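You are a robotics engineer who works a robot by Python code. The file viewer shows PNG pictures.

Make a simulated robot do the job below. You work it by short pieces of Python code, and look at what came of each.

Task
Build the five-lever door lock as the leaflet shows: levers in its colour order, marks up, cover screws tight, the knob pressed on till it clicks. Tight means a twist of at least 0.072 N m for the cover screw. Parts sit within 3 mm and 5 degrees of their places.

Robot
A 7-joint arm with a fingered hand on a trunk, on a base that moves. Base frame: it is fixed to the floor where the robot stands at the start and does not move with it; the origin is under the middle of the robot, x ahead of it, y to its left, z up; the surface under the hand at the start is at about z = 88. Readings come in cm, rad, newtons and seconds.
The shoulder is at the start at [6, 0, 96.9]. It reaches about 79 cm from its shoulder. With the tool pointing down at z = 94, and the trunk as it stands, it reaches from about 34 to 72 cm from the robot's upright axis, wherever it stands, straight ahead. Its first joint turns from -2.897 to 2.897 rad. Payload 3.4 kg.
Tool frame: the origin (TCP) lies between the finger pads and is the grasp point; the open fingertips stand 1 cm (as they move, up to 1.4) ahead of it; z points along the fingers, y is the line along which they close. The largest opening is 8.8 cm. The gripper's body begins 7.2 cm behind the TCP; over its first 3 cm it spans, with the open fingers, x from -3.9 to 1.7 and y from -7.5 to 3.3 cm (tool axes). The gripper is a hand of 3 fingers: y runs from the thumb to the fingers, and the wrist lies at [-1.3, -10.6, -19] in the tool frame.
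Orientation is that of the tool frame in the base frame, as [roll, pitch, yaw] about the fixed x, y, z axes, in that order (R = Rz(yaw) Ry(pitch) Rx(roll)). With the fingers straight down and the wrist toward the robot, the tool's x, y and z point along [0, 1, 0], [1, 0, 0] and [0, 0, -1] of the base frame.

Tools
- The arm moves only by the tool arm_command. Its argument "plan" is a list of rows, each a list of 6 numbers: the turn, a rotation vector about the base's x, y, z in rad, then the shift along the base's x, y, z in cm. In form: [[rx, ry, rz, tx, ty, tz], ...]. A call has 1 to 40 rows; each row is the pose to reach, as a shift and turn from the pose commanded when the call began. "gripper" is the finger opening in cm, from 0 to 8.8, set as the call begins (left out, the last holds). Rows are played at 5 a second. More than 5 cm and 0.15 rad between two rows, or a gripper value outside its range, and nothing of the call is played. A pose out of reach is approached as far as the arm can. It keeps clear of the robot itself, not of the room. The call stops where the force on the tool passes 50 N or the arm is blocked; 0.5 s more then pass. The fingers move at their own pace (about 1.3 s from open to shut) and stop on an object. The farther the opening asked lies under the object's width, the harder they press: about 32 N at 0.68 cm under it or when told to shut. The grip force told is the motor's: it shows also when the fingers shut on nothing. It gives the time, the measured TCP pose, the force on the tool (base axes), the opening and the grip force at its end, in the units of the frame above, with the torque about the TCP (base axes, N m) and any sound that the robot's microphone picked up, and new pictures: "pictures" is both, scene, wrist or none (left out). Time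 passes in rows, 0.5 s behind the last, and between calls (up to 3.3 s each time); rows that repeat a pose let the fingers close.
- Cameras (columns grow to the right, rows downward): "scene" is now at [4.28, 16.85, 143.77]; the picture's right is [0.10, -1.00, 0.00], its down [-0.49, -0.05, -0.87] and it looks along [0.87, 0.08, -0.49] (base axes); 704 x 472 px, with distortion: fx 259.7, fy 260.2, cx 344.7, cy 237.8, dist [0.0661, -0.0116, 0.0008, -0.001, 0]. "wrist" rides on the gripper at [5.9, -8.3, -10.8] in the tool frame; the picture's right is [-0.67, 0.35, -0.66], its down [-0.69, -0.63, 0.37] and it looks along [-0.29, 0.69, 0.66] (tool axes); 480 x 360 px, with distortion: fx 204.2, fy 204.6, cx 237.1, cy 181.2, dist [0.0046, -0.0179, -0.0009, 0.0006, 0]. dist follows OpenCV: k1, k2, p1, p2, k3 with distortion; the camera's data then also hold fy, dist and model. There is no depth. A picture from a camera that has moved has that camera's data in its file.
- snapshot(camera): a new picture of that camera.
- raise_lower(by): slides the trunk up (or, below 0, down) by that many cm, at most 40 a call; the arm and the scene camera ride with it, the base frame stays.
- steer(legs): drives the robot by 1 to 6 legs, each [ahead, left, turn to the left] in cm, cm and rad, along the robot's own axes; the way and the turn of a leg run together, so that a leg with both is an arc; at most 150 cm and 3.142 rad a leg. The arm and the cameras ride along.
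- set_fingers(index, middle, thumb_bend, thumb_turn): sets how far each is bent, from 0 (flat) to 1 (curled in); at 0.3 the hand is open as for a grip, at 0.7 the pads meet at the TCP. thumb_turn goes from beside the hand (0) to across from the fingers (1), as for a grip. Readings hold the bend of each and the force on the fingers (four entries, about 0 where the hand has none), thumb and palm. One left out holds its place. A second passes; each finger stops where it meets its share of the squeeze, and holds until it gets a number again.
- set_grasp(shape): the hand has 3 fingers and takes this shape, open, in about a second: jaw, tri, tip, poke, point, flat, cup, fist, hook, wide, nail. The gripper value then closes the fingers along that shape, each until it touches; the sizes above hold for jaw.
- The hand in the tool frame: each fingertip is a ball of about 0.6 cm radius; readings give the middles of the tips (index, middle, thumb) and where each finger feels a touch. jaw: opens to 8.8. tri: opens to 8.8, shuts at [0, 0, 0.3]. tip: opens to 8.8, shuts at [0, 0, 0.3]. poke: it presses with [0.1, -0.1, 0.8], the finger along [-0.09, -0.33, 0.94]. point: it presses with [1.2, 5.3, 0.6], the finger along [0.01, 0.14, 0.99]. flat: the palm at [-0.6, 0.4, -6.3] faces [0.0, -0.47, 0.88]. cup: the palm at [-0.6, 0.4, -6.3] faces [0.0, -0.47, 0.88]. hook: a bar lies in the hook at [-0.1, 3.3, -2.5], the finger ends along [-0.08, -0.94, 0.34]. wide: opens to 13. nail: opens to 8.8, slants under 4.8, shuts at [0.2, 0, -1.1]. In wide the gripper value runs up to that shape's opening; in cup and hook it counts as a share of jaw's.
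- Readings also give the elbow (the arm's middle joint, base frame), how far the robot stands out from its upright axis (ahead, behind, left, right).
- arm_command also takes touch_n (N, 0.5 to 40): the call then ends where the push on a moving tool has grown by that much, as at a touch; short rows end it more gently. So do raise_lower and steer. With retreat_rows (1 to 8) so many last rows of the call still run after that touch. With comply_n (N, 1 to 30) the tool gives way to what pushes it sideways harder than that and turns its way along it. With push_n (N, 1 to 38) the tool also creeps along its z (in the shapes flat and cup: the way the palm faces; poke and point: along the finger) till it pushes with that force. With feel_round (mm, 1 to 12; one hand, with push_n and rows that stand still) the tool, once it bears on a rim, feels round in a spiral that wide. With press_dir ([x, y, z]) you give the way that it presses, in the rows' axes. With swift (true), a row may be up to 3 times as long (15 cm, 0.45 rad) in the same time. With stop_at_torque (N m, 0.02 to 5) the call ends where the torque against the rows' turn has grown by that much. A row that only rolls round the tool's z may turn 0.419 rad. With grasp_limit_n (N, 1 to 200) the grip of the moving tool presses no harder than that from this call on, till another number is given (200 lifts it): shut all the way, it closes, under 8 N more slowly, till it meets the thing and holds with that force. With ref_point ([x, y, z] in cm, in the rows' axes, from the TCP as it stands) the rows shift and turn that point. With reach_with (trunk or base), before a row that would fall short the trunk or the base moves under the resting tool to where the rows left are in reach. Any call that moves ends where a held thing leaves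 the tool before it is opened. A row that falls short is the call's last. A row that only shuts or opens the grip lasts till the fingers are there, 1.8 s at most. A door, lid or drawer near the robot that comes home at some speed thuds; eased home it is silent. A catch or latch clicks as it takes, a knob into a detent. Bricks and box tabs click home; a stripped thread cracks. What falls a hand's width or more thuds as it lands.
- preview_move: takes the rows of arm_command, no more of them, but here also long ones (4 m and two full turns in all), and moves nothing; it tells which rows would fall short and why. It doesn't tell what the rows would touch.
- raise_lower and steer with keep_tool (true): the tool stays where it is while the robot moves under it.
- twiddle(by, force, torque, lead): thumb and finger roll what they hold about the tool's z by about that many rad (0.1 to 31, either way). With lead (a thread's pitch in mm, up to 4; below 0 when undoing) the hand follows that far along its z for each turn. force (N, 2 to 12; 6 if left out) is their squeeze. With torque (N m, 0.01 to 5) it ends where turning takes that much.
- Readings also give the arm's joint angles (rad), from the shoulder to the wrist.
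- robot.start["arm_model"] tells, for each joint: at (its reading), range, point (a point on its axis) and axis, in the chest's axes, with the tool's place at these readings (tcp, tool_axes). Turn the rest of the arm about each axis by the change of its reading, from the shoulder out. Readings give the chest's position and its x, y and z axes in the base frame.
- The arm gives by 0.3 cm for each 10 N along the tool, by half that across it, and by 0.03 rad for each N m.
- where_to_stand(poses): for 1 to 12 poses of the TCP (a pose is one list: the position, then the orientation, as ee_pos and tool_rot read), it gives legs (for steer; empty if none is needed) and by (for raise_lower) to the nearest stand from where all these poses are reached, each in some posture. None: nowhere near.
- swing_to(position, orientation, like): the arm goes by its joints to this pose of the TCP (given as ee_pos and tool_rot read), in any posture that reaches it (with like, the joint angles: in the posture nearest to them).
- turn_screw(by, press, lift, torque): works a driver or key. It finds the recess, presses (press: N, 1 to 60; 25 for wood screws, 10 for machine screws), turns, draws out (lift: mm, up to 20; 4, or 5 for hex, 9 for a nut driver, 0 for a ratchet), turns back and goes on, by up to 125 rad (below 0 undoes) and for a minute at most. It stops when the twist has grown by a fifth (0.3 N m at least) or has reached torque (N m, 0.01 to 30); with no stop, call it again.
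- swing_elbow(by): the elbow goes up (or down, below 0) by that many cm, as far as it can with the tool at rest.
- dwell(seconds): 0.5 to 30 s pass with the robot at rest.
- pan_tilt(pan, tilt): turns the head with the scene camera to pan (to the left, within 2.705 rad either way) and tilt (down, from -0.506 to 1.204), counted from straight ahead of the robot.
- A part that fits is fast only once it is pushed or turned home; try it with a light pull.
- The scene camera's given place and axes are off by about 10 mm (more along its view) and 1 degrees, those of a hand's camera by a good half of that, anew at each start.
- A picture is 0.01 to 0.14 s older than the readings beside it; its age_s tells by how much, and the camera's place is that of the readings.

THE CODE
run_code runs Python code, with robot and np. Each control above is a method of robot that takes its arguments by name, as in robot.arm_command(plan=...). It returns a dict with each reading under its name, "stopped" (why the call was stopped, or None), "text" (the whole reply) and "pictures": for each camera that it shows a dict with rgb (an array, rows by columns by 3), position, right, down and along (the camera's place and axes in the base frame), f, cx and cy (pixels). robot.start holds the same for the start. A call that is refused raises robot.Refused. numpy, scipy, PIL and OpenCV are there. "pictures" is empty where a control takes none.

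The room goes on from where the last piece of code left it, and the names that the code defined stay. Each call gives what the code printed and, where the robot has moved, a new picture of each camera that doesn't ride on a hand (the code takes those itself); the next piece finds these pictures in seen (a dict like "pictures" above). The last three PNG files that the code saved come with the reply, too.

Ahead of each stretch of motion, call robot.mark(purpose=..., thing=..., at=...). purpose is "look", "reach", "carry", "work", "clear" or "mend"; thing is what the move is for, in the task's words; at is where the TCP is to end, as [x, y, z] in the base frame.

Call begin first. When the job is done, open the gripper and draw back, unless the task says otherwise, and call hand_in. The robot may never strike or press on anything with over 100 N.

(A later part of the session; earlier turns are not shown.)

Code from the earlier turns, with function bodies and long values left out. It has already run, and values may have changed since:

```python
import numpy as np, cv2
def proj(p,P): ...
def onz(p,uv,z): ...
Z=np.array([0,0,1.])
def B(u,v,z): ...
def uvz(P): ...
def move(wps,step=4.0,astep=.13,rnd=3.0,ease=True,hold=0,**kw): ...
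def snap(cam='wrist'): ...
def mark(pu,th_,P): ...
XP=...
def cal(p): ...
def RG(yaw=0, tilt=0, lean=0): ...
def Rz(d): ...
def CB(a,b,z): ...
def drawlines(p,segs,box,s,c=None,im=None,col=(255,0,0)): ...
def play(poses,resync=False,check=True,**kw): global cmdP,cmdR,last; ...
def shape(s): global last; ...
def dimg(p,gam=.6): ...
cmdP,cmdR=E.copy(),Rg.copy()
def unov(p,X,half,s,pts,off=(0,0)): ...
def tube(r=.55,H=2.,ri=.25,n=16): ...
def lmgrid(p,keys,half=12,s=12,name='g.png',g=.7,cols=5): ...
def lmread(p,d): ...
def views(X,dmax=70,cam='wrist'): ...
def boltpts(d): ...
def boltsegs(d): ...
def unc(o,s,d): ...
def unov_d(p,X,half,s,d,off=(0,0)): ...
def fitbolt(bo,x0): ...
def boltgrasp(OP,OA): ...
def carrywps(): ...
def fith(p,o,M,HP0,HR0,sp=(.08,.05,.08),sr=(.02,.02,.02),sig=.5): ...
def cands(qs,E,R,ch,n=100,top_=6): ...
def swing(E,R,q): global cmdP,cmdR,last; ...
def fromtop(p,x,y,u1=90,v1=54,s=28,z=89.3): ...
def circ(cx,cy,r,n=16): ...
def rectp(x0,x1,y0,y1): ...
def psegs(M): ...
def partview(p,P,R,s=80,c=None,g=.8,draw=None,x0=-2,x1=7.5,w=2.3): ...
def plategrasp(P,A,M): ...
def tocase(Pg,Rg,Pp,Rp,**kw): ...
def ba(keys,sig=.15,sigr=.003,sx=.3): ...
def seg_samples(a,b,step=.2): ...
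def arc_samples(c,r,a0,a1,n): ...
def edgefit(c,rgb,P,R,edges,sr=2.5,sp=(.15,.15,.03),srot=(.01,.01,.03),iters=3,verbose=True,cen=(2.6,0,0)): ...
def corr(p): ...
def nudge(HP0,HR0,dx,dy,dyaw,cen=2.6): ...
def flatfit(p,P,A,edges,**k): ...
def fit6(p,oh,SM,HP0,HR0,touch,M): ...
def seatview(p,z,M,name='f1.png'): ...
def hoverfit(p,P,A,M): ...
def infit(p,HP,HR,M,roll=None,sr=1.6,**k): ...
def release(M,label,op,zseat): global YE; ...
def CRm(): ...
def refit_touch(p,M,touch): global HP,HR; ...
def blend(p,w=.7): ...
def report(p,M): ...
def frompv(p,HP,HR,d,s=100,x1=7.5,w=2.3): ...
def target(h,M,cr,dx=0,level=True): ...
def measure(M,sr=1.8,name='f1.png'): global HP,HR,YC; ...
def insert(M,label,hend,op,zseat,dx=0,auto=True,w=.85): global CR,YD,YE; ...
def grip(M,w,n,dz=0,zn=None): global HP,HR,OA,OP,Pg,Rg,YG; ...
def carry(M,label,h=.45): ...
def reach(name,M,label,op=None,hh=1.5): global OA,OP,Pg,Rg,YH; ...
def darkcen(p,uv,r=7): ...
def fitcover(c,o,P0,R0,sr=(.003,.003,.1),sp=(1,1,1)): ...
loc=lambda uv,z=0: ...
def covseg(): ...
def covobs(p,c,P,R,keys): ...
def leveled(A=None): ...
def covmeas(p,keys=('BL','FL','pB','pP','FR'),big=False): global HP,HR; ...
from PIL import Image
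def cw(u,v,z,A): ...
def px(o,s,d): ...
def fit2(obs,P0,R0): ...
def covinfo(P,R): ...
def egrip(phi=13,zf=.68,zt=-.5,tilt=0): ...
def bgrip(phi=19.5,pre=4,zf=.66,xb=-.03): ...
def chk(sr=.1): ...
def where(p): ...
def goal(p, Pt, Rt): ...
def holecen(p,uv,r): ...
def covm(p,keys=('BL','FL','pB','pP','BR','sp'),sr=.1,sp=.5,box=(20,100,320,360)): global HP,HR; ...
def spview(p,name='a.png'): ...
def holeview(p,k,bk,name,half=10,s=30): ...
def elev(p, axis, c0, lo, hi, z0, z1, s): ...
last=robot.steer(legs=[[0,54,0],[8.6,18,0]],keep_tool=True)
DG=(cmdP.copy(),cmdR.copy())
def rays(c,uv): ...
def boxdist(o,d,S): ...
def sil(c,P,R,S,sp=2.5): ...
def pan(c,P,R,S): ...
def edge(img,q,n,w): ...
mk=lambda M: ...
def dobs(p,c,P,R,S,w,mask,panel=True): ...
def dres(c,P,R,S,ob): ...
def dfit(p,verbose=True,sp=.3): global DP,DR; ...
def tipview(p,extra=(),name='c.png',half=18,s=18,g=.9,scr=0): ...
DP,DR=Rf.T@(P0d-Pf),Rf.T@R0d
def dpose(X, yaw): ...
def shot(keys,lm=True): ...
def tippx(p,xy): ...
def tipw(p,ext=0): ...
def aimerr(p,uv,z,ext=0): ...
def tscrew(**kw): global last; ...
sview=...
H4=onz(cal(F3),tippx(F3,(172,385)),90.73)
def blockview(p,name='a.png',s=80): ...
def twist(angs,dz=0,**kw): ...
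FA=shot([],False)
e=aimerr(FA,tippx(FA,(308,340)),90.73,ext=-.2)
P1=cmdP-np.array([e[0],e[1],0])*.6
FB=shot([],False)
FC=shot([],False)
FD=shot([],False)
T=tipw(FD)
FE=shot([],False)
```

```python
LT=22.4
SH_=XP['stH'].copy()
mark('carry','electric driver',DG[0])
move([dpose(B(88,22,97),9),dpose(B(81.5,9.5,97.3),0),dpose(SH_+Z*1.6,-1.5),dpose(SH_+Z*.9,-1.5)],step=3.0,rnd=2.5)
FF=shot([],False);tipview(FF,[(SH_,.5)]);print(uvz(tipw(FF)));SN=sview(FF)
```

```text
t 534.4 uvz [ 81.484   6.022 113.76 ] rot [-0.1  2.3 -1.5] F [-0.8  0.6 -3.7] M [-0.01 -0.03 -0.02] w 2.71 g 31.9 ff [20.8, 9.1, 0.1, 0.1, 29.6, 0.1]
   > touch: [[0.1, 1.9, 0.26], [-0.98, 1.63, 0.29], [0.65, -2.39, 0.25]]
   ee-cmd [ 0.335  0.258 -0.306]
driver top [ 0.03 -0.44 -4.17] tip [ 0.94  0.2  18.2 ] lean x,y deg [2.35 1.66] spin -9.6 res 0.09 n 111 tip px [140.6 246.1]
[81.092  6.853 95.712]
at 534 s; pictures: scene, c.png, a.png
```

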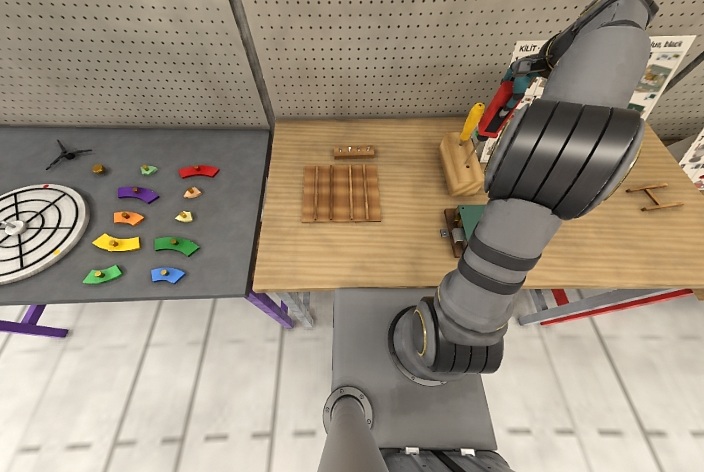

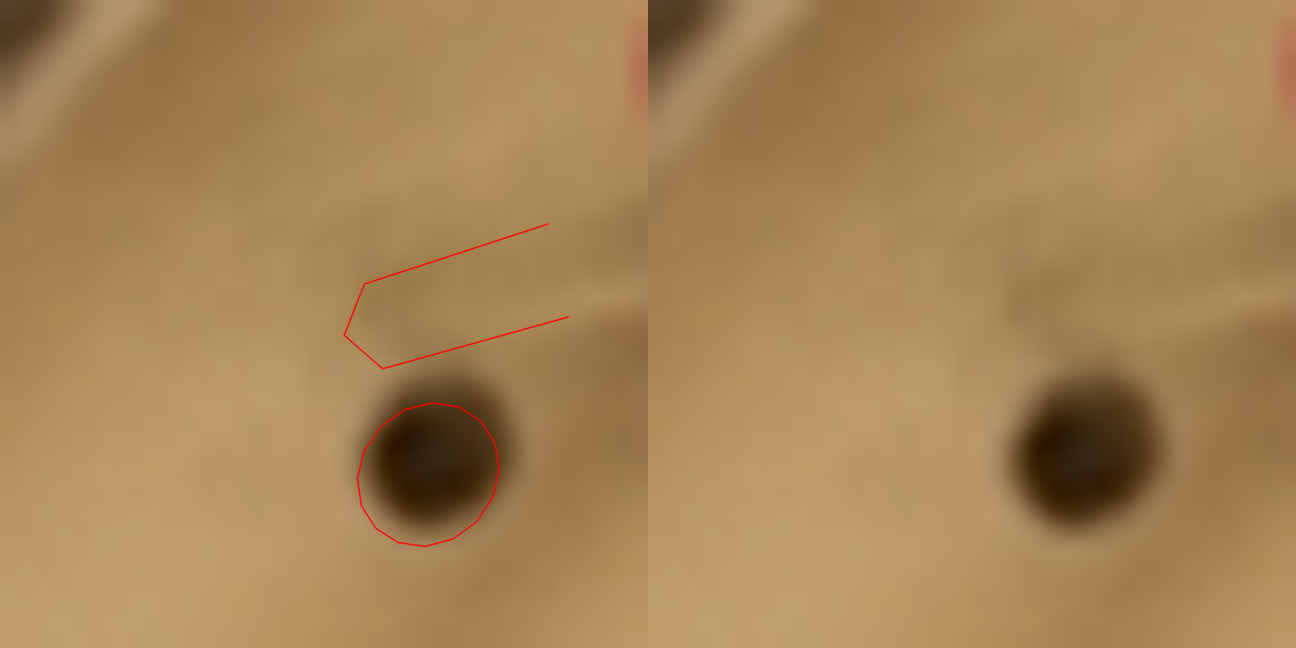

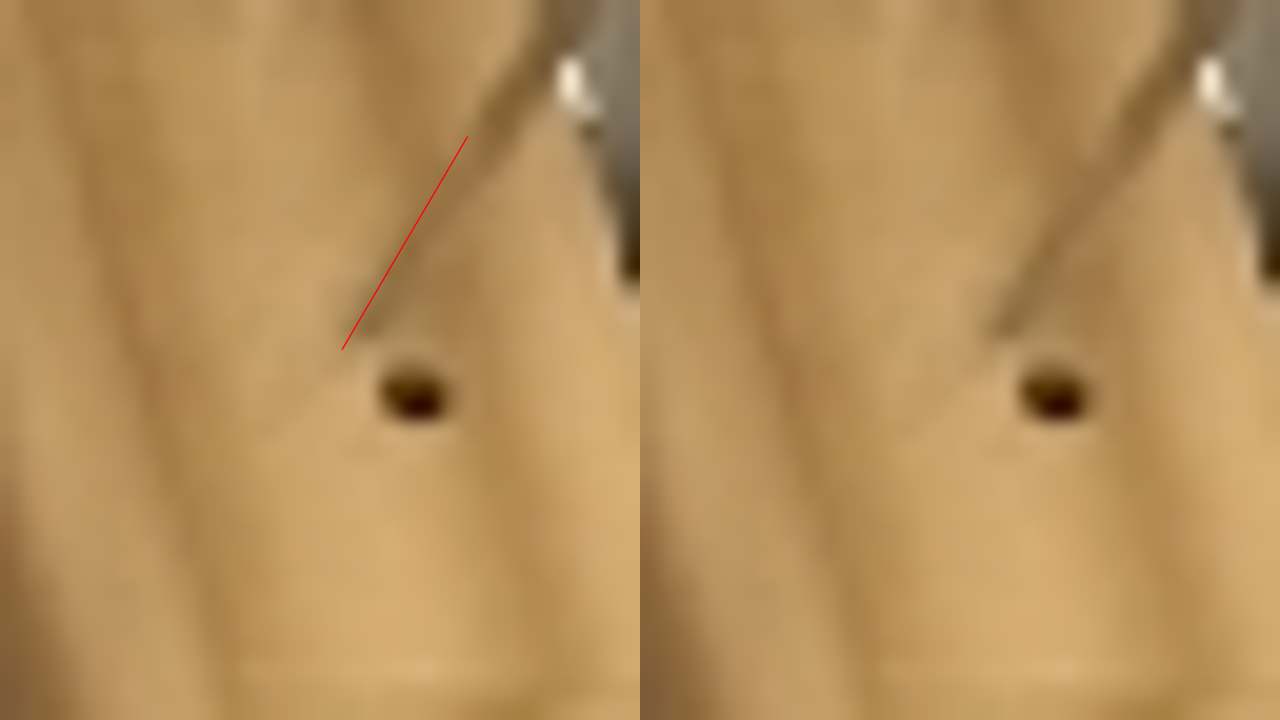

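```python
FG=shot([],False);print(last['fingertips'])
e=aimerr(FG,tippx(FF,(440,450)),95.03)
offp=onz(cal(FG),tippx(FF,(440,450)),95.03)-SH_;print(uvz(offp))
spin=np.degrees(np.arctan2(DR[0,0],DR[1,0]))
P,R=dpose(SH_+Z*.9,1.5-spin*.6)
move([(P,R)],step=.5,astep=.025,grasp_limit_n=22,hold=1)
FH=shot([],False);tipview(FH,[(SH_,.5)]);print(uvz(tipw(FH)),last['fingertips'])
```

```text
driver top [ 0.02 -0.44 -4.16] tip [ 0.94  0.2  18.21] lean x,y deg [2.34 1.63] spin -9.6 res 0.10 n 120 tip px [140.6 246.2]
[[0.08, 2.21, 0.32], [-1.0, 2.07, 0.27], [0.64, -2.63, 0.29]]
tip [81.087  6.847 95.705] target [80.996  5.663 95.03 ] tip-target [0.091 1.184 0.675] driver lean uv deg [0.3 2.4]
[0.174 0.034 0.   ]
t 536.7 uvz [ 81.197   5.433 113.73 ] rot [-2.3  1.7  7. ] F [-0.3 -0.5 -3.2] M [ 0.    0.01 -0.02] w 3.05 g 22.3 ff [13.3, 7.8, 0.1, 0.0, 21.1, 0.1]
   > touch: [[0.5, 2.05, 0.38], [-0.94, 1.87, 0.3], [0.26, -2.28, 0.23]]
   ee-cmd [ 0.033 -0.046 -0.43 ]
driver top [ 0.06 -0.44 -4.19] tip [ 0.73  0.02 18.19] lean x,y deg [1.7  1.19] spin -1.3 res 0.08 n 126 tip px [141.1 248.3]
[80.691  5.377 95.746] [[0.47, 2.29, 0.32], [-0.97, 2.3, 0.35], [0.26, -2.64, 0.32]]
at 537 s; pictures: scene, c.png
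```

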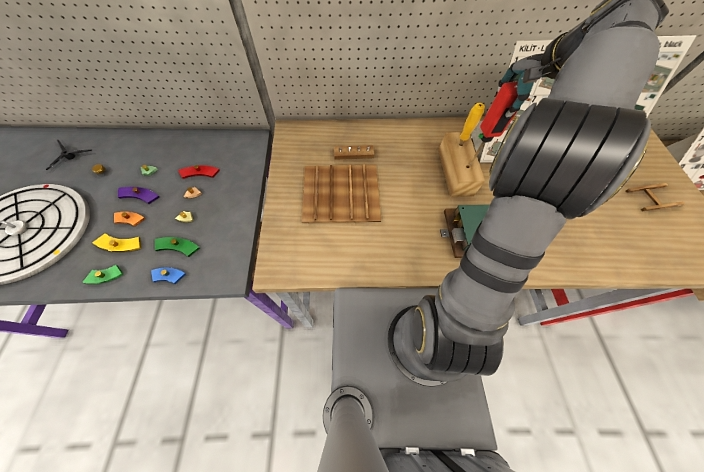

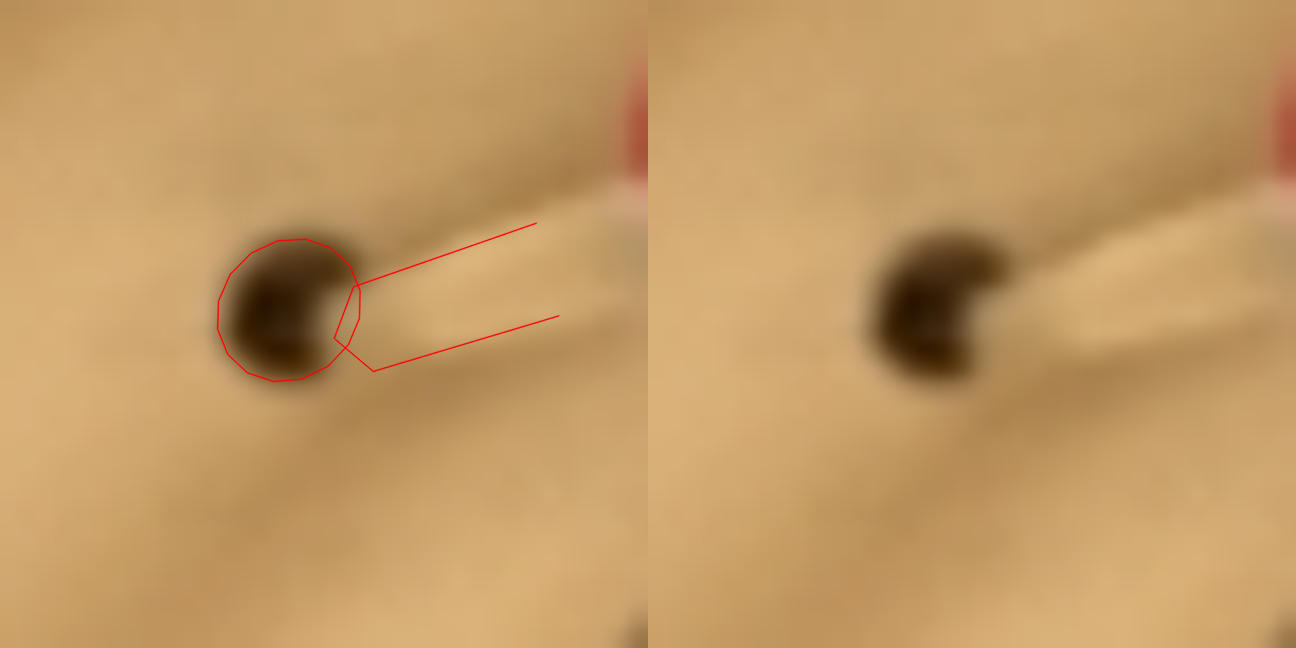

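```python
e=aimerr(FH,tippx(FH,(295,308)),95.03)
T=tipw(FH);dP=FH['fix'][0]-cmdP
tgt=T-np.array([e[0],e[1],0])-dP   # tip target in commanded terms
P,R=dpose(tgt,3.5)
depth=T[2]-88.15
ps=[(P,R),(P-Z*.4,R),(P-Z*.9,R),(P-Z*1.4,R)]+[(P-Z*d,R) for d in np.arange(2.2,depth-.9,.9)]+[(P-Z*d,R) for d in np.arange(depth-.7,depth+.5,.2)]
play(ps,touch_n=3)
FI=shot([],False);print(uvz(tipw(FI)),last['fingertips'])
Image.fromarray(FI['rgb']).resize((1440,1080),Image.LANCZOS).save('b.png')
```

```text
tip [80.691  5.377 95.746] target [80.855  5.606 95.03 ] tip-target [-0.164 -0.23   0.716] driver lean uv deg [-0.4 -0.7]
t 540.9 uvz [ 81.278   5.49  106.57 ] rot [-1.7  1.9  3.6] F [ 0.4  0.2 -0.6] M [-0.02 -0.03  0.01] w 3.13 g 22.1 ff [14.8, 7.2, 0.1, 0.0, 21.5, 0.0]
   > touch: [[0.4, 2.02, 0.3], [-0.81, 1.93, 0.29], [0.21, -2.17, 0.28]]
   > stopped in row 14: the force on the tool changed by as much as was asked
   ee-cmd [0.074 0.025 0.   ]
driver top [ 0.06 -0.3  -4.15] tip [ 0.72 -0.02 18.24] lean x,y deg [1.68 0.74] spin -3.1 res 0.08 n 125 tip px [140.8 248.6]
[80.836  5.633 88.318] [[0.33, 2.29, 0.27], [-0.97, 2.3, 0.35], [0.38, -2.51, 0.29]]
at 541 s; pictures: scene, b.png
```

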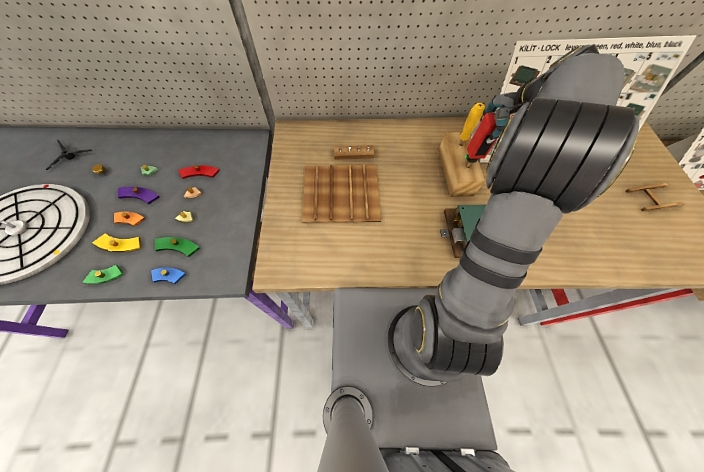

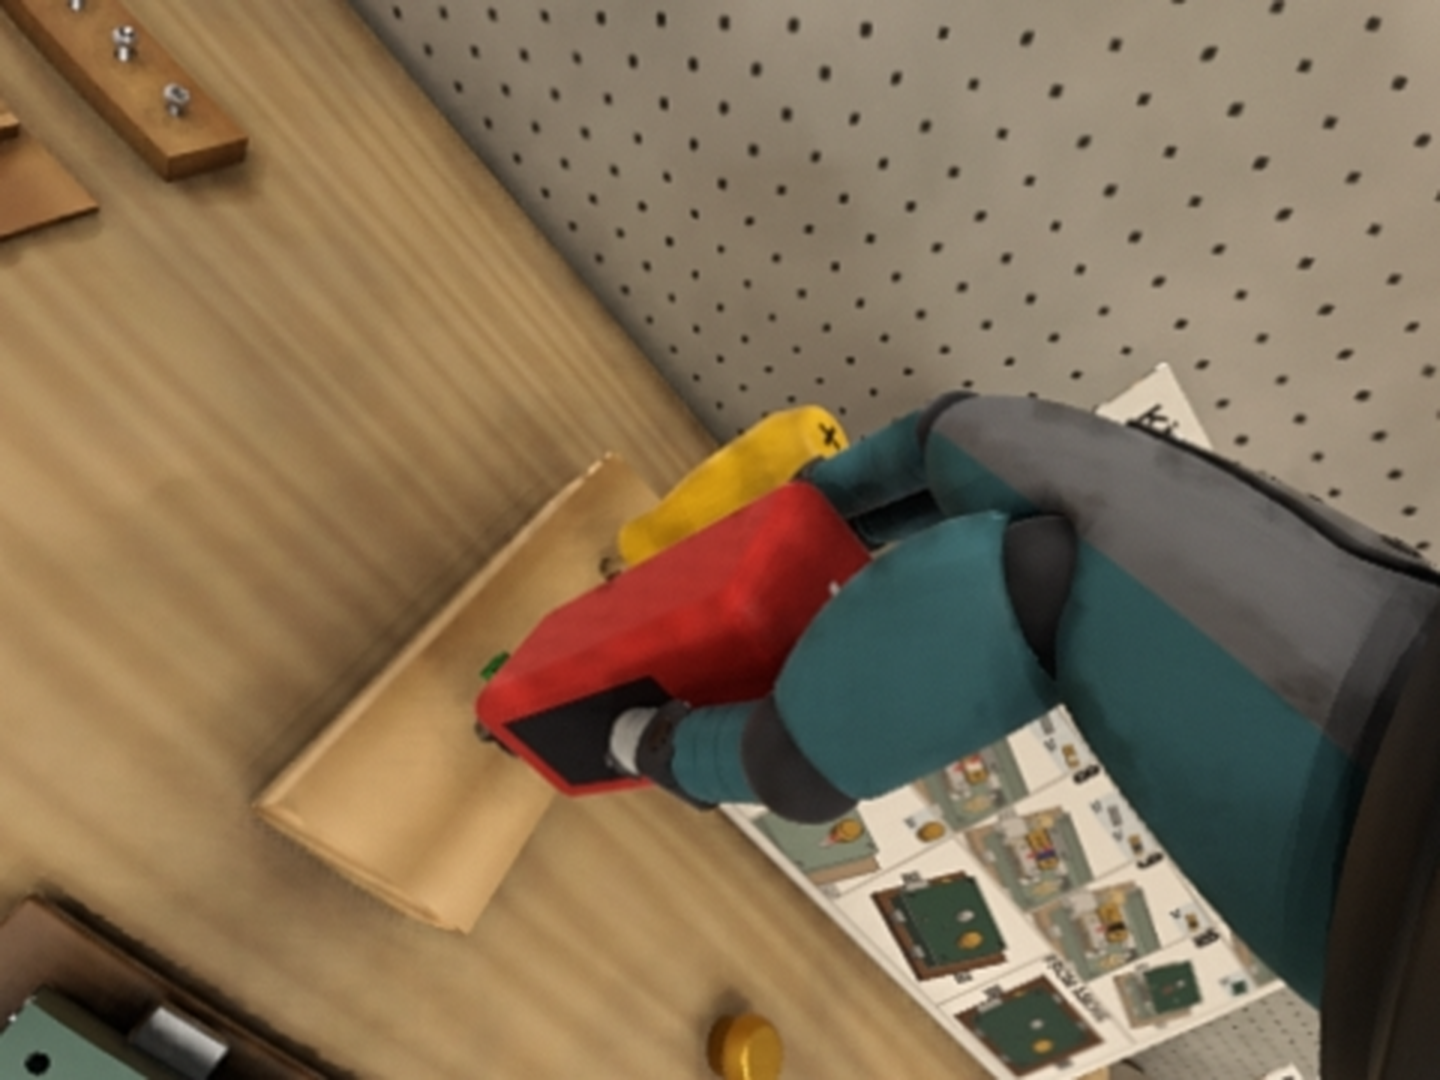

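```python
mark('clear','electric driver',cmdP+Z*6.5)
play([(cmdP,cmdR)]*2,gripper=6.2)
move([(cmdP+Z*6.6,cmdR)],step=2.2)
FJ=snap('wrist');FJ['fix']=((FJ['ee']+cmdP)/2,cmdR)
shape('tip')
H4=onz(cal(FE),tippx(FE,(170,383)),90.7);print(uvz(H4))
mark('reach','cover screw',H4)
move([(B(86,18,112),RG(18)),(H4+Z*6,RG(40)),(H4+Z*2.2,RG(40))],step=3.6,gripper=2.2,grasp_limit_n=6)
G1=snap('wrist');G1['fix']=((G1['ee']+cmdP)/2,cmdR)
Image.fromarray(G1['rgb']).resize((1440,1080),Image.LANCZOS).save('b.png')
Image.fromarray(drawlines(dimg(G1,.8),[],(140,150,260,250),10)).save('c.png');print(last['fingertips'],last['joint angles'])
```

```text
t 542.5 uvz [ 81.25    5.444 106.55 ] rot [-1.7  1.9  3.6] F [0.7 0.4 0. ] M [0.02 0.03 0.03] w 6.31 g 0.1 ff [0.0, 0.0, 0.0, 0.0, 0.1, 0.1]
   > mean force: [0.3, -0.01, -0.16]
   ee-cmd [ 0.046 -0.02  -0.02 ]
t 543.9 uvz [ 81.132   5.465 113.15 ] rot [-1.7  1.9  3.6] F [ 0.9  0.3 -0.4] M [ 0.    0.01 -0.01] w 6.31 g 0.1 ff [0.1, 0.0, 0.0, 0.0, 0.1, 0.0]
   ee-cmd [-0.073  0.    -0.02 ]
[93.075 33.055 90.7  ]
t 548.3 uvz [93.195 33.049 92.89 ] rot [ 0.1  0.6 40.1] F [-0.3  0.2  0.2] M [ 0.03 -0.02  0.  ] w 2.19 g 0.1 ff [0.1, 0.0, 0.1, 0.1, 0.0, 0.0]
   ee-cmd [ 0.119 -0.006 -0.01 ]
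[[-0.01, 1.66, 0.39], [-0.72, -0.33, -3.97], [-0.03, -1.75, 0.36]] [-0.108, 0.955, -0.159, 1.122, 0.834, 0.707, -1.206]
at 548 s; pictures: scene, b.png, c.png
```

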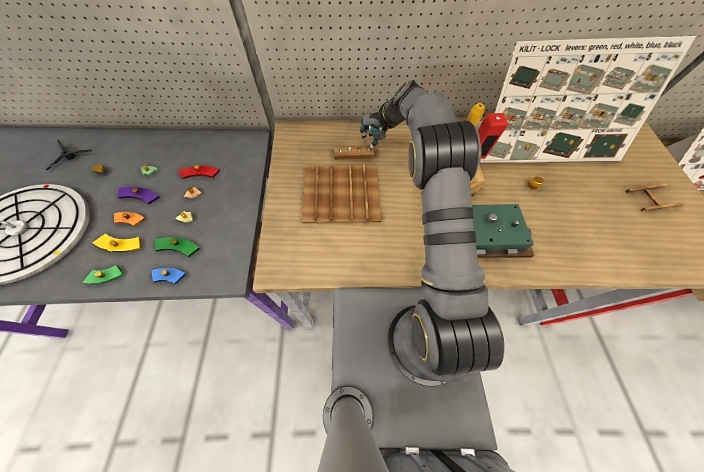

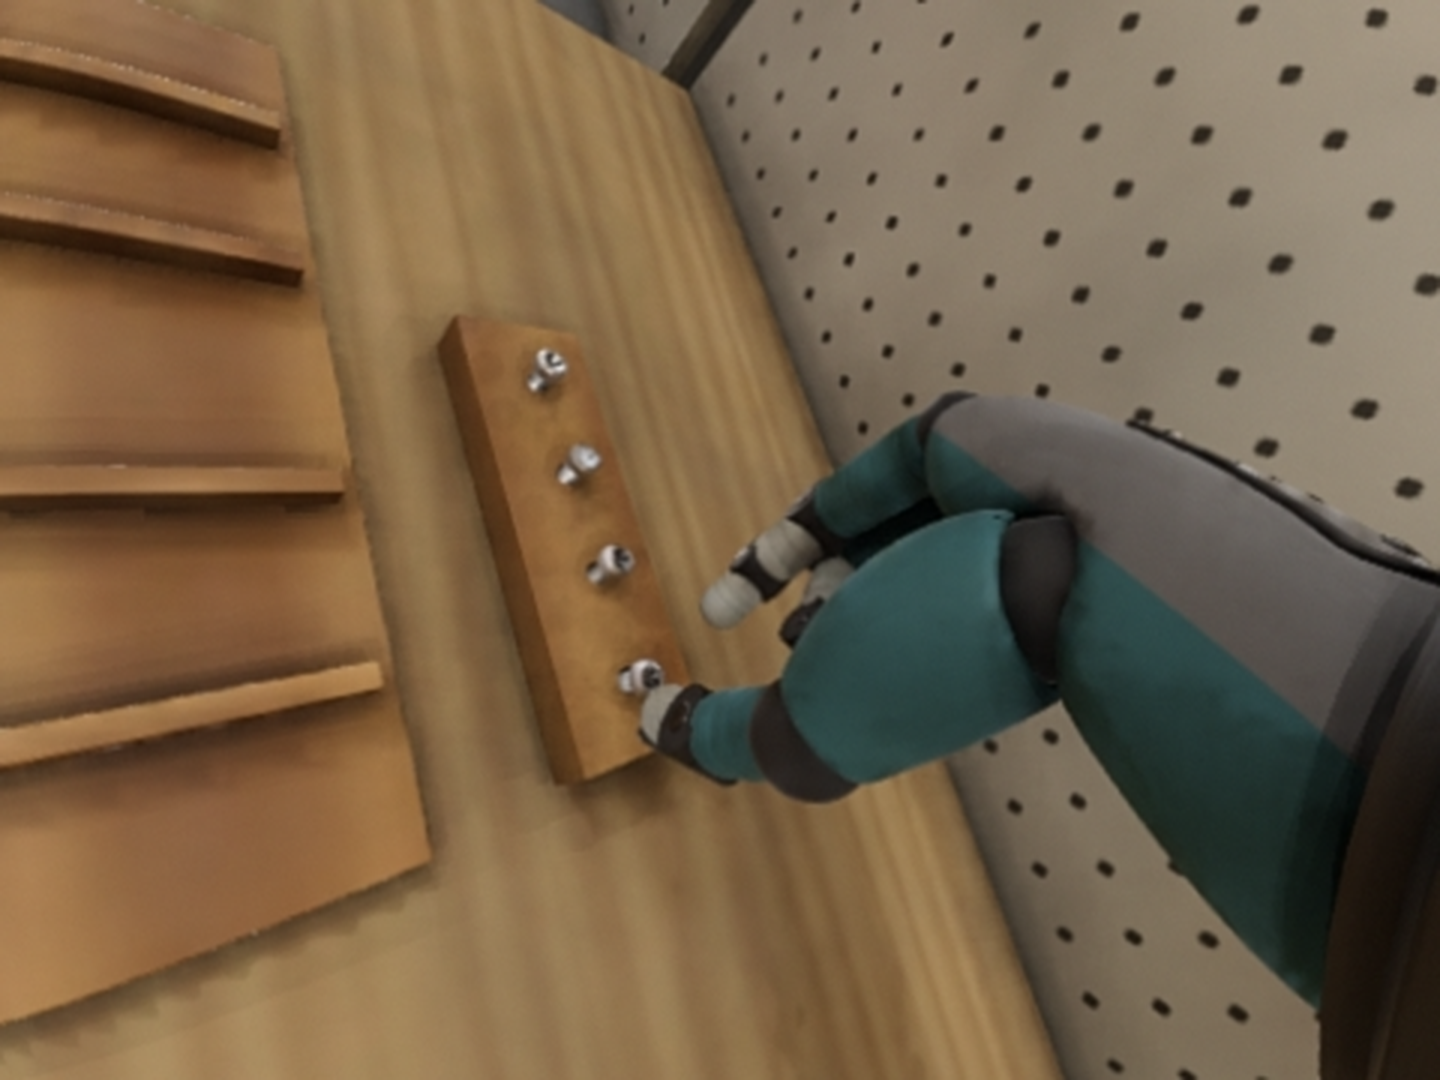

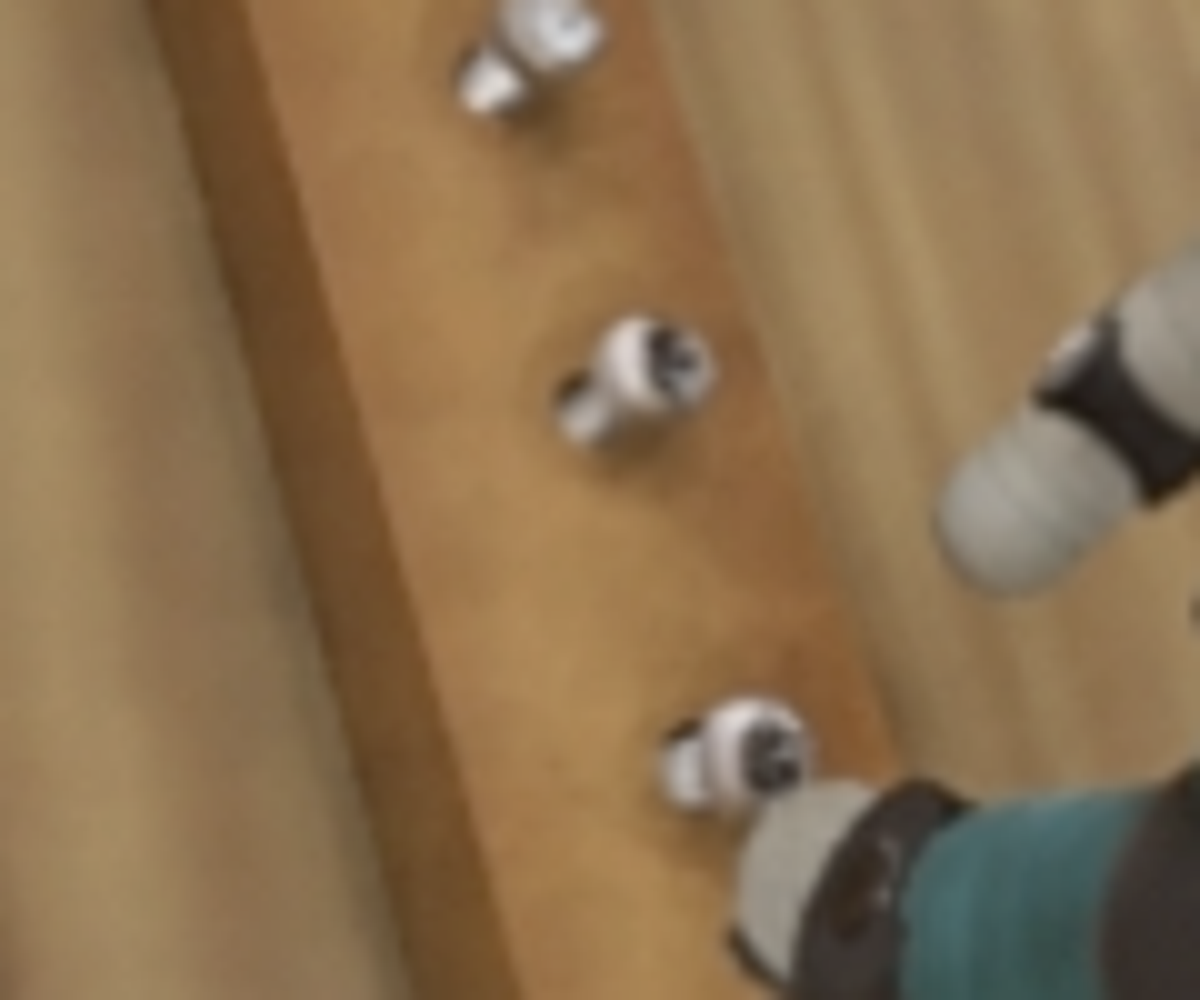

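```python
import inspect
print(uvz(cmdP), last['text'])
```

```text
[93.075 33.055 92.9  ] time_s: 548.3
ee_pos: [86.04, 48.73, 92.89]
tool_rot: [-3.133, -0.005, 2.446]
ft_force: [-0.3, 0.2, 0.2]
wrist_torque: [0.03, -0.01, 0.0]
width: 2.19
grip_force: 0.1
shape: tip
bend: [0.6, 0.93, 0.6, 1.0]
finger forces: [0.1, 0.0, 0.1, 0.1, 0.0, 0.0]
fingertips: [[-0.01, 1.66, 0.39], [-0.72, -0.33, -3.97], [-0.03, -1.75, 0.36]]
joint angles: [-0.108, 0.955, -0.159, 1.122, 0.834, 0.707, -1.206]
elbow: [51.62, 36.05, 123.41]
joints allow a turn about the tool's z of: [1.92, -0.524]
trunk travel left (down, up): [-58.7, 0.3]
robot x, y, heading: [23.16, 28.77, 0.171]
stands out: [69.1, 28.0, 27.3, 27.9]
chest position: [23.36, 29.11, 111.46]
chest axes: [[0.9855, 0.1696, -0.0002], [-0.1696, 0.9855, -0.0006], [0.0001, 0.0006, 1.0]]
head pan, tilt: [0.002, 1.1]
at 548 s; pictures: none, as the robot has not moved
```

```python
d=dimg(G1,.7)
im=drawlines(d,[],(140,150,260,260),9);Image.fromarray(im).save('a.png')
Image.fromarray(cv2.resize(d['rgb'],None,fx=2.5,fy=2.5,interpolation=cv2.INTER_CUBIC)).save('b.png')
c=cal(G1)
o=px((140,150),10,dict(s4=(772,757),s4b=(690,770),s3=(675,362),s3b=(590,412)))
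print(uvz(onz(c,o['s4'],90.7)),uvz(onz(c,o['s4b'],89.45)),uvz(onz(c,o['s3'],90.7)),uvz(onz(c,o['s3b'],89.45)))
print(uvz(c['position']))
print(views(B(93.08,33.05,90.7),40))
```

```text
[93.004 32.951 90.7  ] [93.136 33.1   89.45 ] [93.13  36.168 90.7  ] [93.099 36.19  89.45 ]
[ 83.19   32.119 103.352]
[(np.float64(18.3), 'A3', [254.0, 109.0], [86.0, 18.0, 99.0]), (np.float64(19.0), 'A2', [239.0, 120.0], [86.0, 18.0, 100.0]), (np.float64(26.1), 'A1', [234.0, 194.0], [78.0, 20.0, 108.0]), (np.float64(29.7), 'FC', [149.0, 251.0], [89.0, 42.0, 119.0]), (np.float64(29.8), 'F7', [150.0, 250.0], [84.0, 36.0, 119.0]), (np.float64(29.8), 'F8', [149.0, 251.0], [89.0, 42.0, 119.0]), (np.float64(29.8), 'F9', [149.0, 250.0], [89.0, 42.0, 119.0]), (np.float64(29.9), 'F5', [148.0, 251.0], [84.0, 36.0, 119.0]), (np.float64(29.9), 'FB', [148.0, 251.0], [89.0, 42.0, 119.0]), (np.float64(30.8), 'F6', [146.0, 252.0], [84.0, 36.0, 120.0]), (np.float64(30.9), 'F2', [144.0, 254.0], [84.0, 36.0, 120.0]), (np.float64(30.9), 'FA', [146.0, 252.0], [89.0, 42.0, 120.0]), (np.float64(30.9), 'FD', [145.0, 252.0], [89.0, 42.0, 120.0]), (np.float64(31.0), 'F4', [145.0, 253.0], [84.0, 36.0, 120.0]), (np.float64(31.3), 'F1', [141.0, 255.0], [84.0, 36.0, 121.0]), (np.float64(33.8), 'F3', [137.0, 254.0], [85.0, 36.0, 123.0]), (np.float64(33.8), 'FE', [138.0, 254.0], [84.0, 37.0, 123.0]), (np.float64(39.1), 'W1', [176.0, 21.0], [59.0, 27.0, 109.0]), (np.float64(39.8), 'E3', [51.0, 38.0], [73.0, 11.0, 117.0]), (np.float64(39.8), 'E4', [51.0, 38.0], [73.0, 11.0, 117.0]), (np.float64(39.9), 'FI', [58.0, 32.0], [73.0, 11.0, 117.0])]
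at 548 s; pictures: a.png, b.png
```

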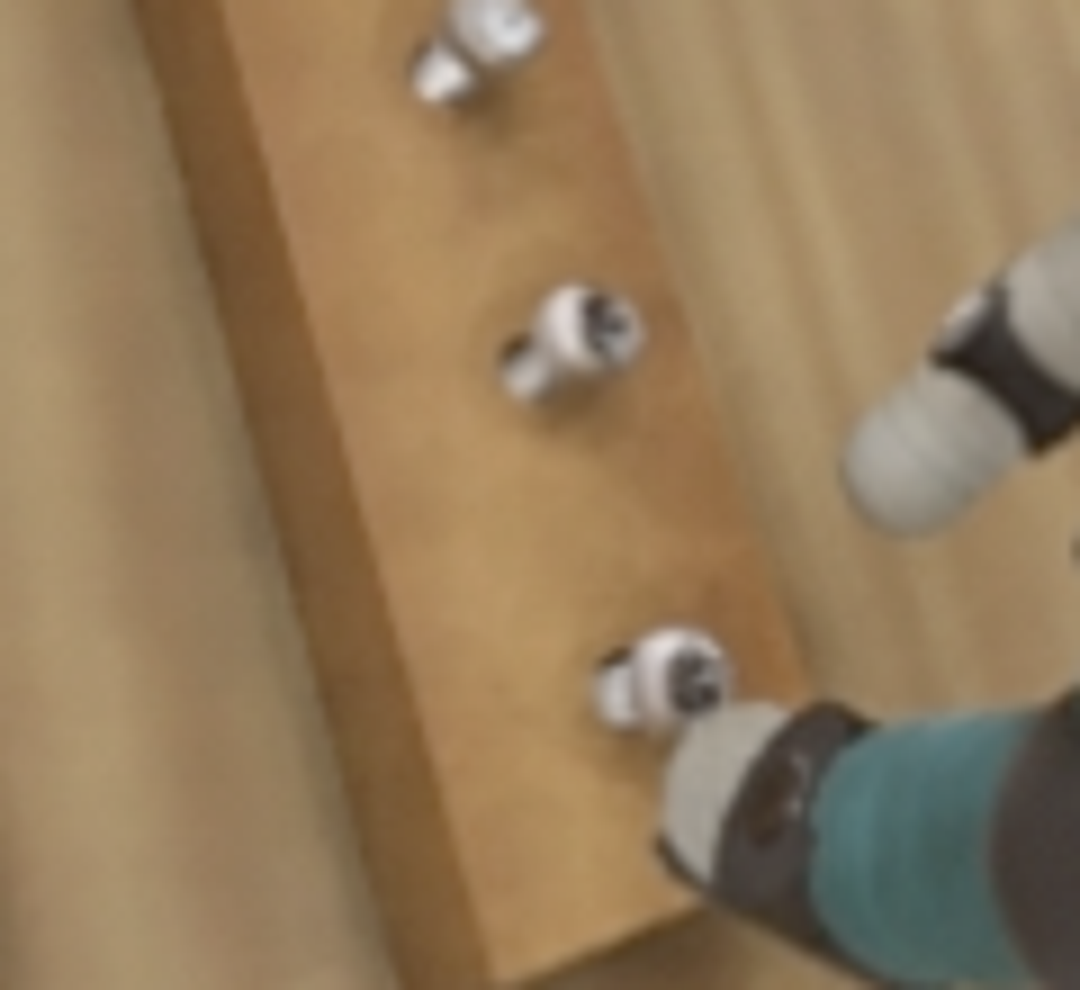

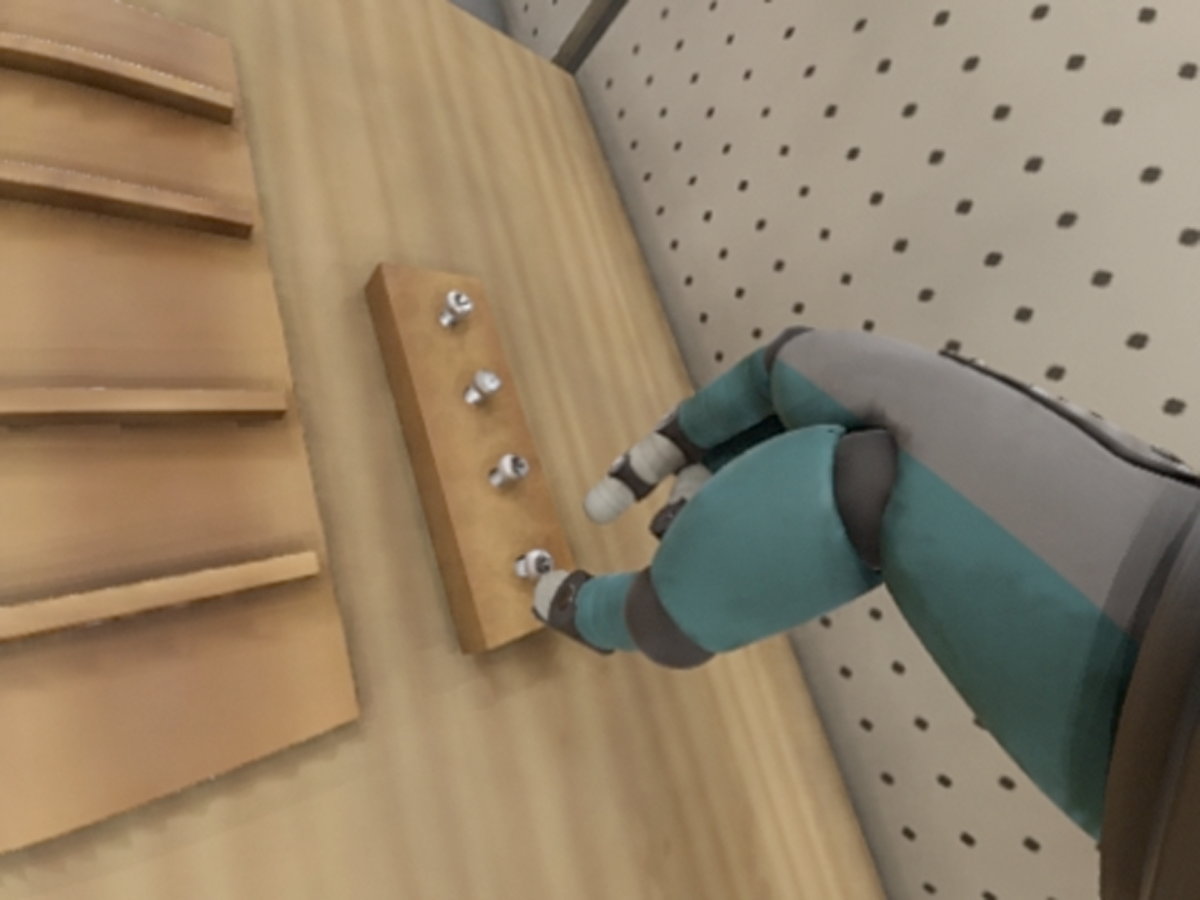

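```python
P=B(93.08,33.02,90.82)
mark('reach','cover screw',P)
move([(P,RG(40))],step=1.0,touch_n=3,gripper=1.8)
G2=snap();G2['fix']=((G2['ee']+cmdP)/2,cmdR)
def tview(p,box=(190,180,280,270),s=11,name='a.png',segs=[],g=.7):
    d=dimg(p,g);im=drawlines(d,segs,box,s)
    P,R=p['fix'];c=cal(p)
    for t in p['tips'][[0,2]]:
        q=(proj(c,P+R@t)+.5-np.array(box[:2]))*s-.5;cv2.circle(im,(int(q[0]),int(q[1])),4,(255,0,0),-1)
    m=(p['tips'][0]+p['tips'][2])/2
    q=(proj(c,P+R@m)+.5-np.array(box[:2]))*s-.5;cv2.circle(im,(int(q[0]),int(q[1])),4,(0,255,0),-1)
    Image.fromarray(im).save(name);return im
tview(G2);print(G2['tips'])
```

```text
t 549.7 uvz [93.079 33.141 90.8  ] rot [ 0.1  0.6 40.1] F [-0.3  0.1  0.6] M [ 0.    0.01 -0.04] w 1.83 g 0.0 ff [0.0, 0.0, 0.0, 0.0, 0.0, 0.1]
   ee-cmd [-0.001  0.121 -0.02 ]
[[ 0.    1.51  0.37]
 [-0.72 -0.33 -3.97]
 [ 0.06 -1.54  0.2 ]]
at 550 s; pictures: scene, a.png
```

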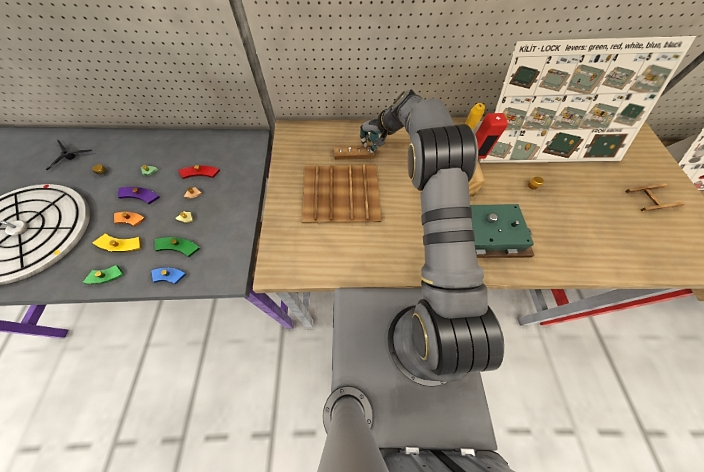

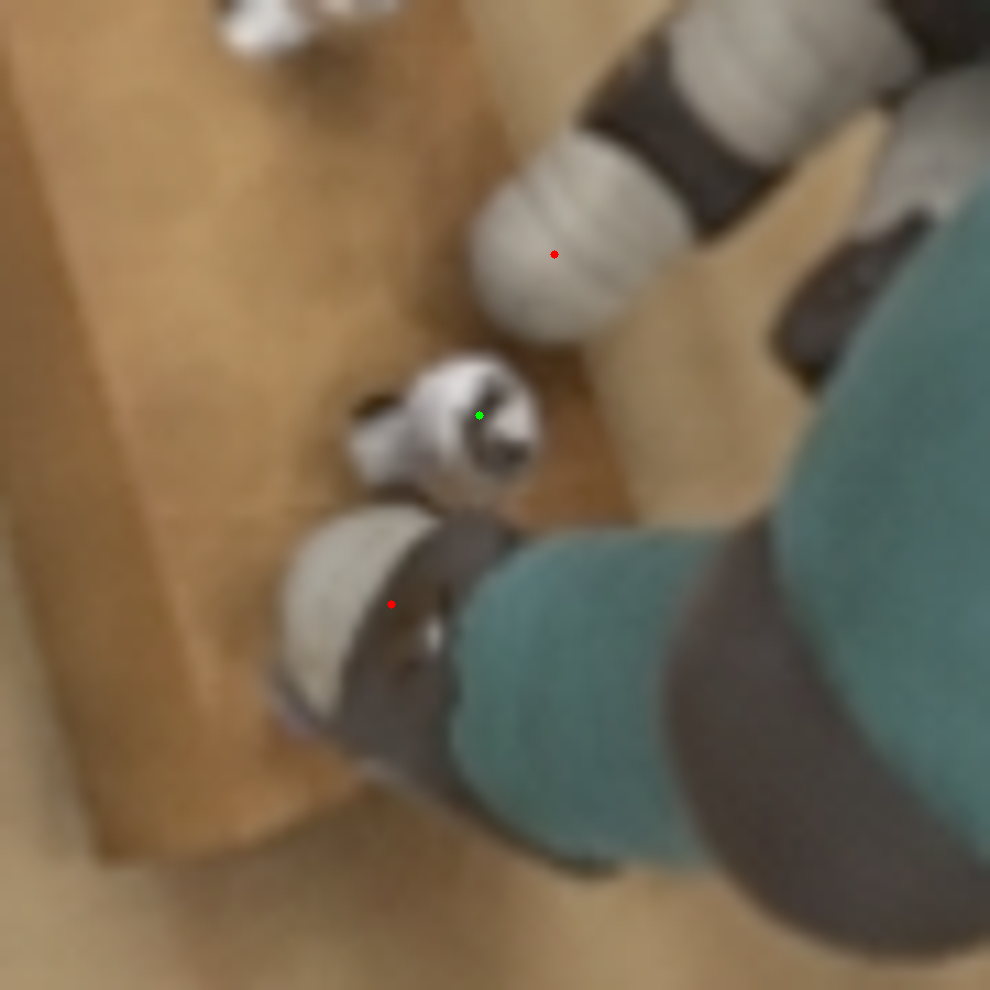

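```python
P=cmdP+np.array([0,0,-.03])
play([(P,cmdR)]*3,gripper=0.0,grasp_limit_n=6)
G3=snap();G3['fix']=((G3['ee']+cmdP)/2,cmdR);tview(G3);print(G3['tips'],last.get('touch'),last['text'])
```

```text
t 551.3 uvz [93.089 33.139 90.81 ] rot [ 0.1  0.6 39.9] F [-0.1  0.  -0.4] M [-0.01 -0.01  0.02] w 0.07 g 5.7 ff [5.5, 0.1, 0.0, 0.1, 5.4, 0.0]
   > mean force: [-0.04, 0.33, -0.13]
   > touch: [[0.02, 0.2, -0.02], -, [-0.04, -0.45, -0.07]]
   ee-cmd [0.009 0.119 0.02 ]
[[ 0.03  0.53  0.34]
 [-0.71 -0.28 -4.63]
 [-0.01 -0.83  0.22]] [[0.02, 0.2, -0.02], None, [-0.04, -0.45, -0.07]] time_s: 551.3
ee_pos: [85.92, 48.8, 90.81]
tool_rot: [-3.133, -0.005, 2.442]
ft_force: [-0.1, 0.0, -0.4]
mean force: [-0.04, 0.33, -0.13]
wrist_torque: [-0.01, -0.01, 0.02]
width: 0.07
grip_force: 5.7
shape: tip
bend: [0.7, 0.98, 0.69, 1.0]
finger forces: [5.5, 0.1, 0.0, 0.1, 5.4, 0.0]
fingertips: [[0.03, 0.53, 0.34], [-0.71, -0.28, -4.63], [-0.01, -0.83, 0.22]]
touch: [[0.02, 0.2, -0.02], -, [-0.04, -0.45, -0.07]]
joint angles: [-0.094, 0.997, -0.134, 1.119, 0.848, 0.672, -1.239]
elbow: [52.21, 35.91, 122.82]
joints allow a turn about the tool's z of: [1.92, -0.524]
trunk travel left (down, up): [-58.7, 0.3]
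robot x, y, heading: [23.16, 28.77, 0.171]
stands out: [69.1, 28.0, 27.3, 27.9]
chest position: [23.36, 29.11, 111.46]
chest axes: [[0.9855, 0.1695, -0.0002], [-0.1695, 0.9855, -0.0006], [0.0001, 0.0007, 1.0]]
head pan, tilt: [0.002, 1.1]
at 552 s; pictures: scene, a.png
```

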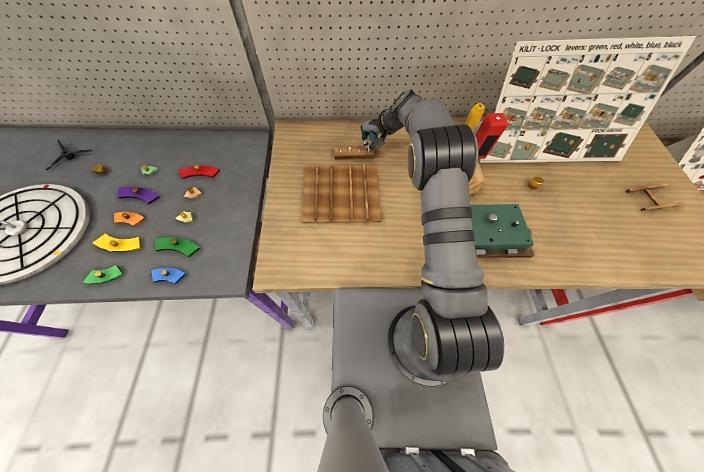

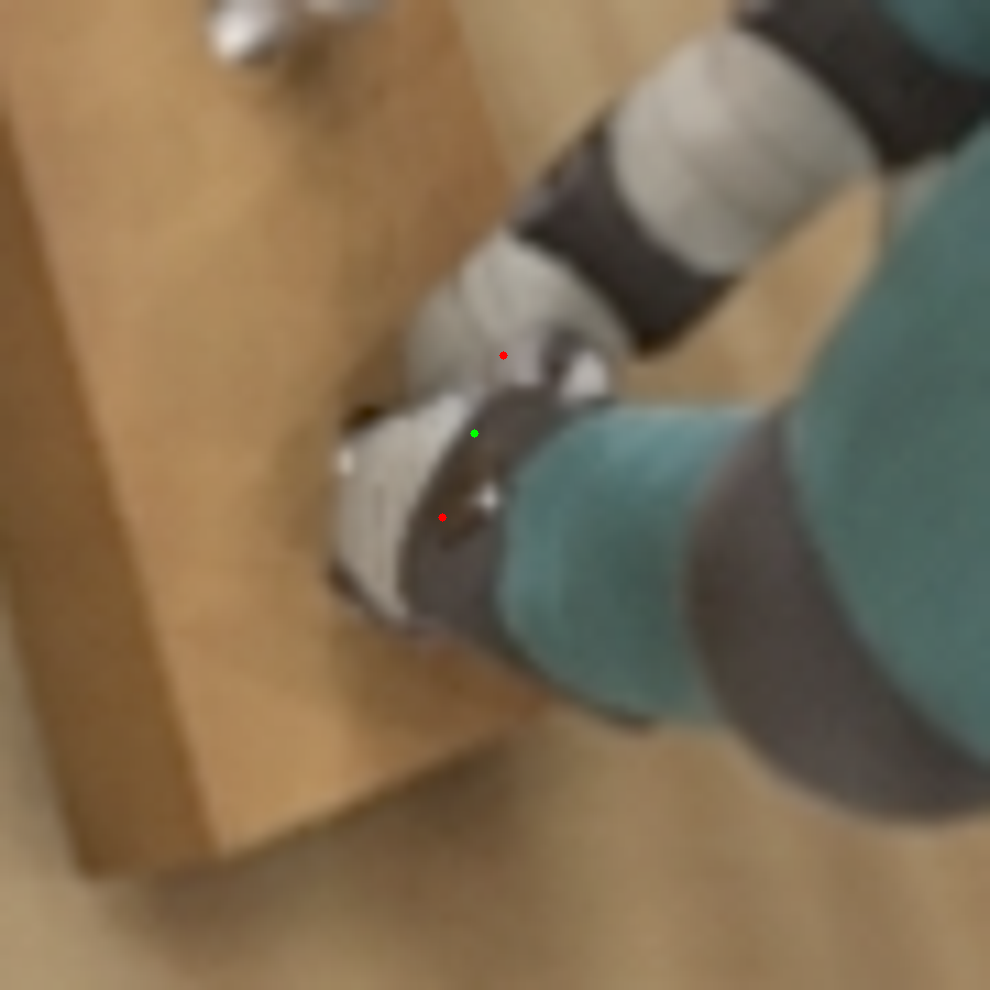

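```python
P=cmdP+np.array([0,0,2.6])
mark('carry','cover screw',CB(5.10,6.89,95))
move([(P,cmdR)],step=.8)
G4=snap();G4['fix']=((G4['ee']+cmdP)/2,cmdR);tview(G4);print(G4['tips'],last.get('touch'))
S=snap('scene');q=proj(cal(S),cmdP);print(q)
Image.fromarray(drawlines(dimg(S,.8),[],(int(q[0])-30,int(q[1])-30,int(q[0])+30,int(q[1])+30),14)).save('b.png')
```

```text
t 553.8 uvz [93.106 33.065 93.22 ] rot [ 0.1  0.6 39.9] F [-0.6 -0.7  0. ] M [-0.02 -0.03  0.03] w 0.04 g 5.8 ff [5.5, 0.0, 0.0, 0.1, 5.6, 0.0]
   > touch: [[0.16, 0.19, 0.04], -, [0.06, -0.37, -0.05]]
   ee-cmd [ 0.026  0.045 -0.17 ]
[[ 0.03  0.53  0.34]
 [-0.68 -0.22 -4.83]
 [-0.01 -0.83  0.22]] [[0.16, 0.19, 0.04], None, [0.06, -0.37, -0.05]]
[368.303 140.79 ]
at 554 s; pictures: scene, a.png, b.png
```

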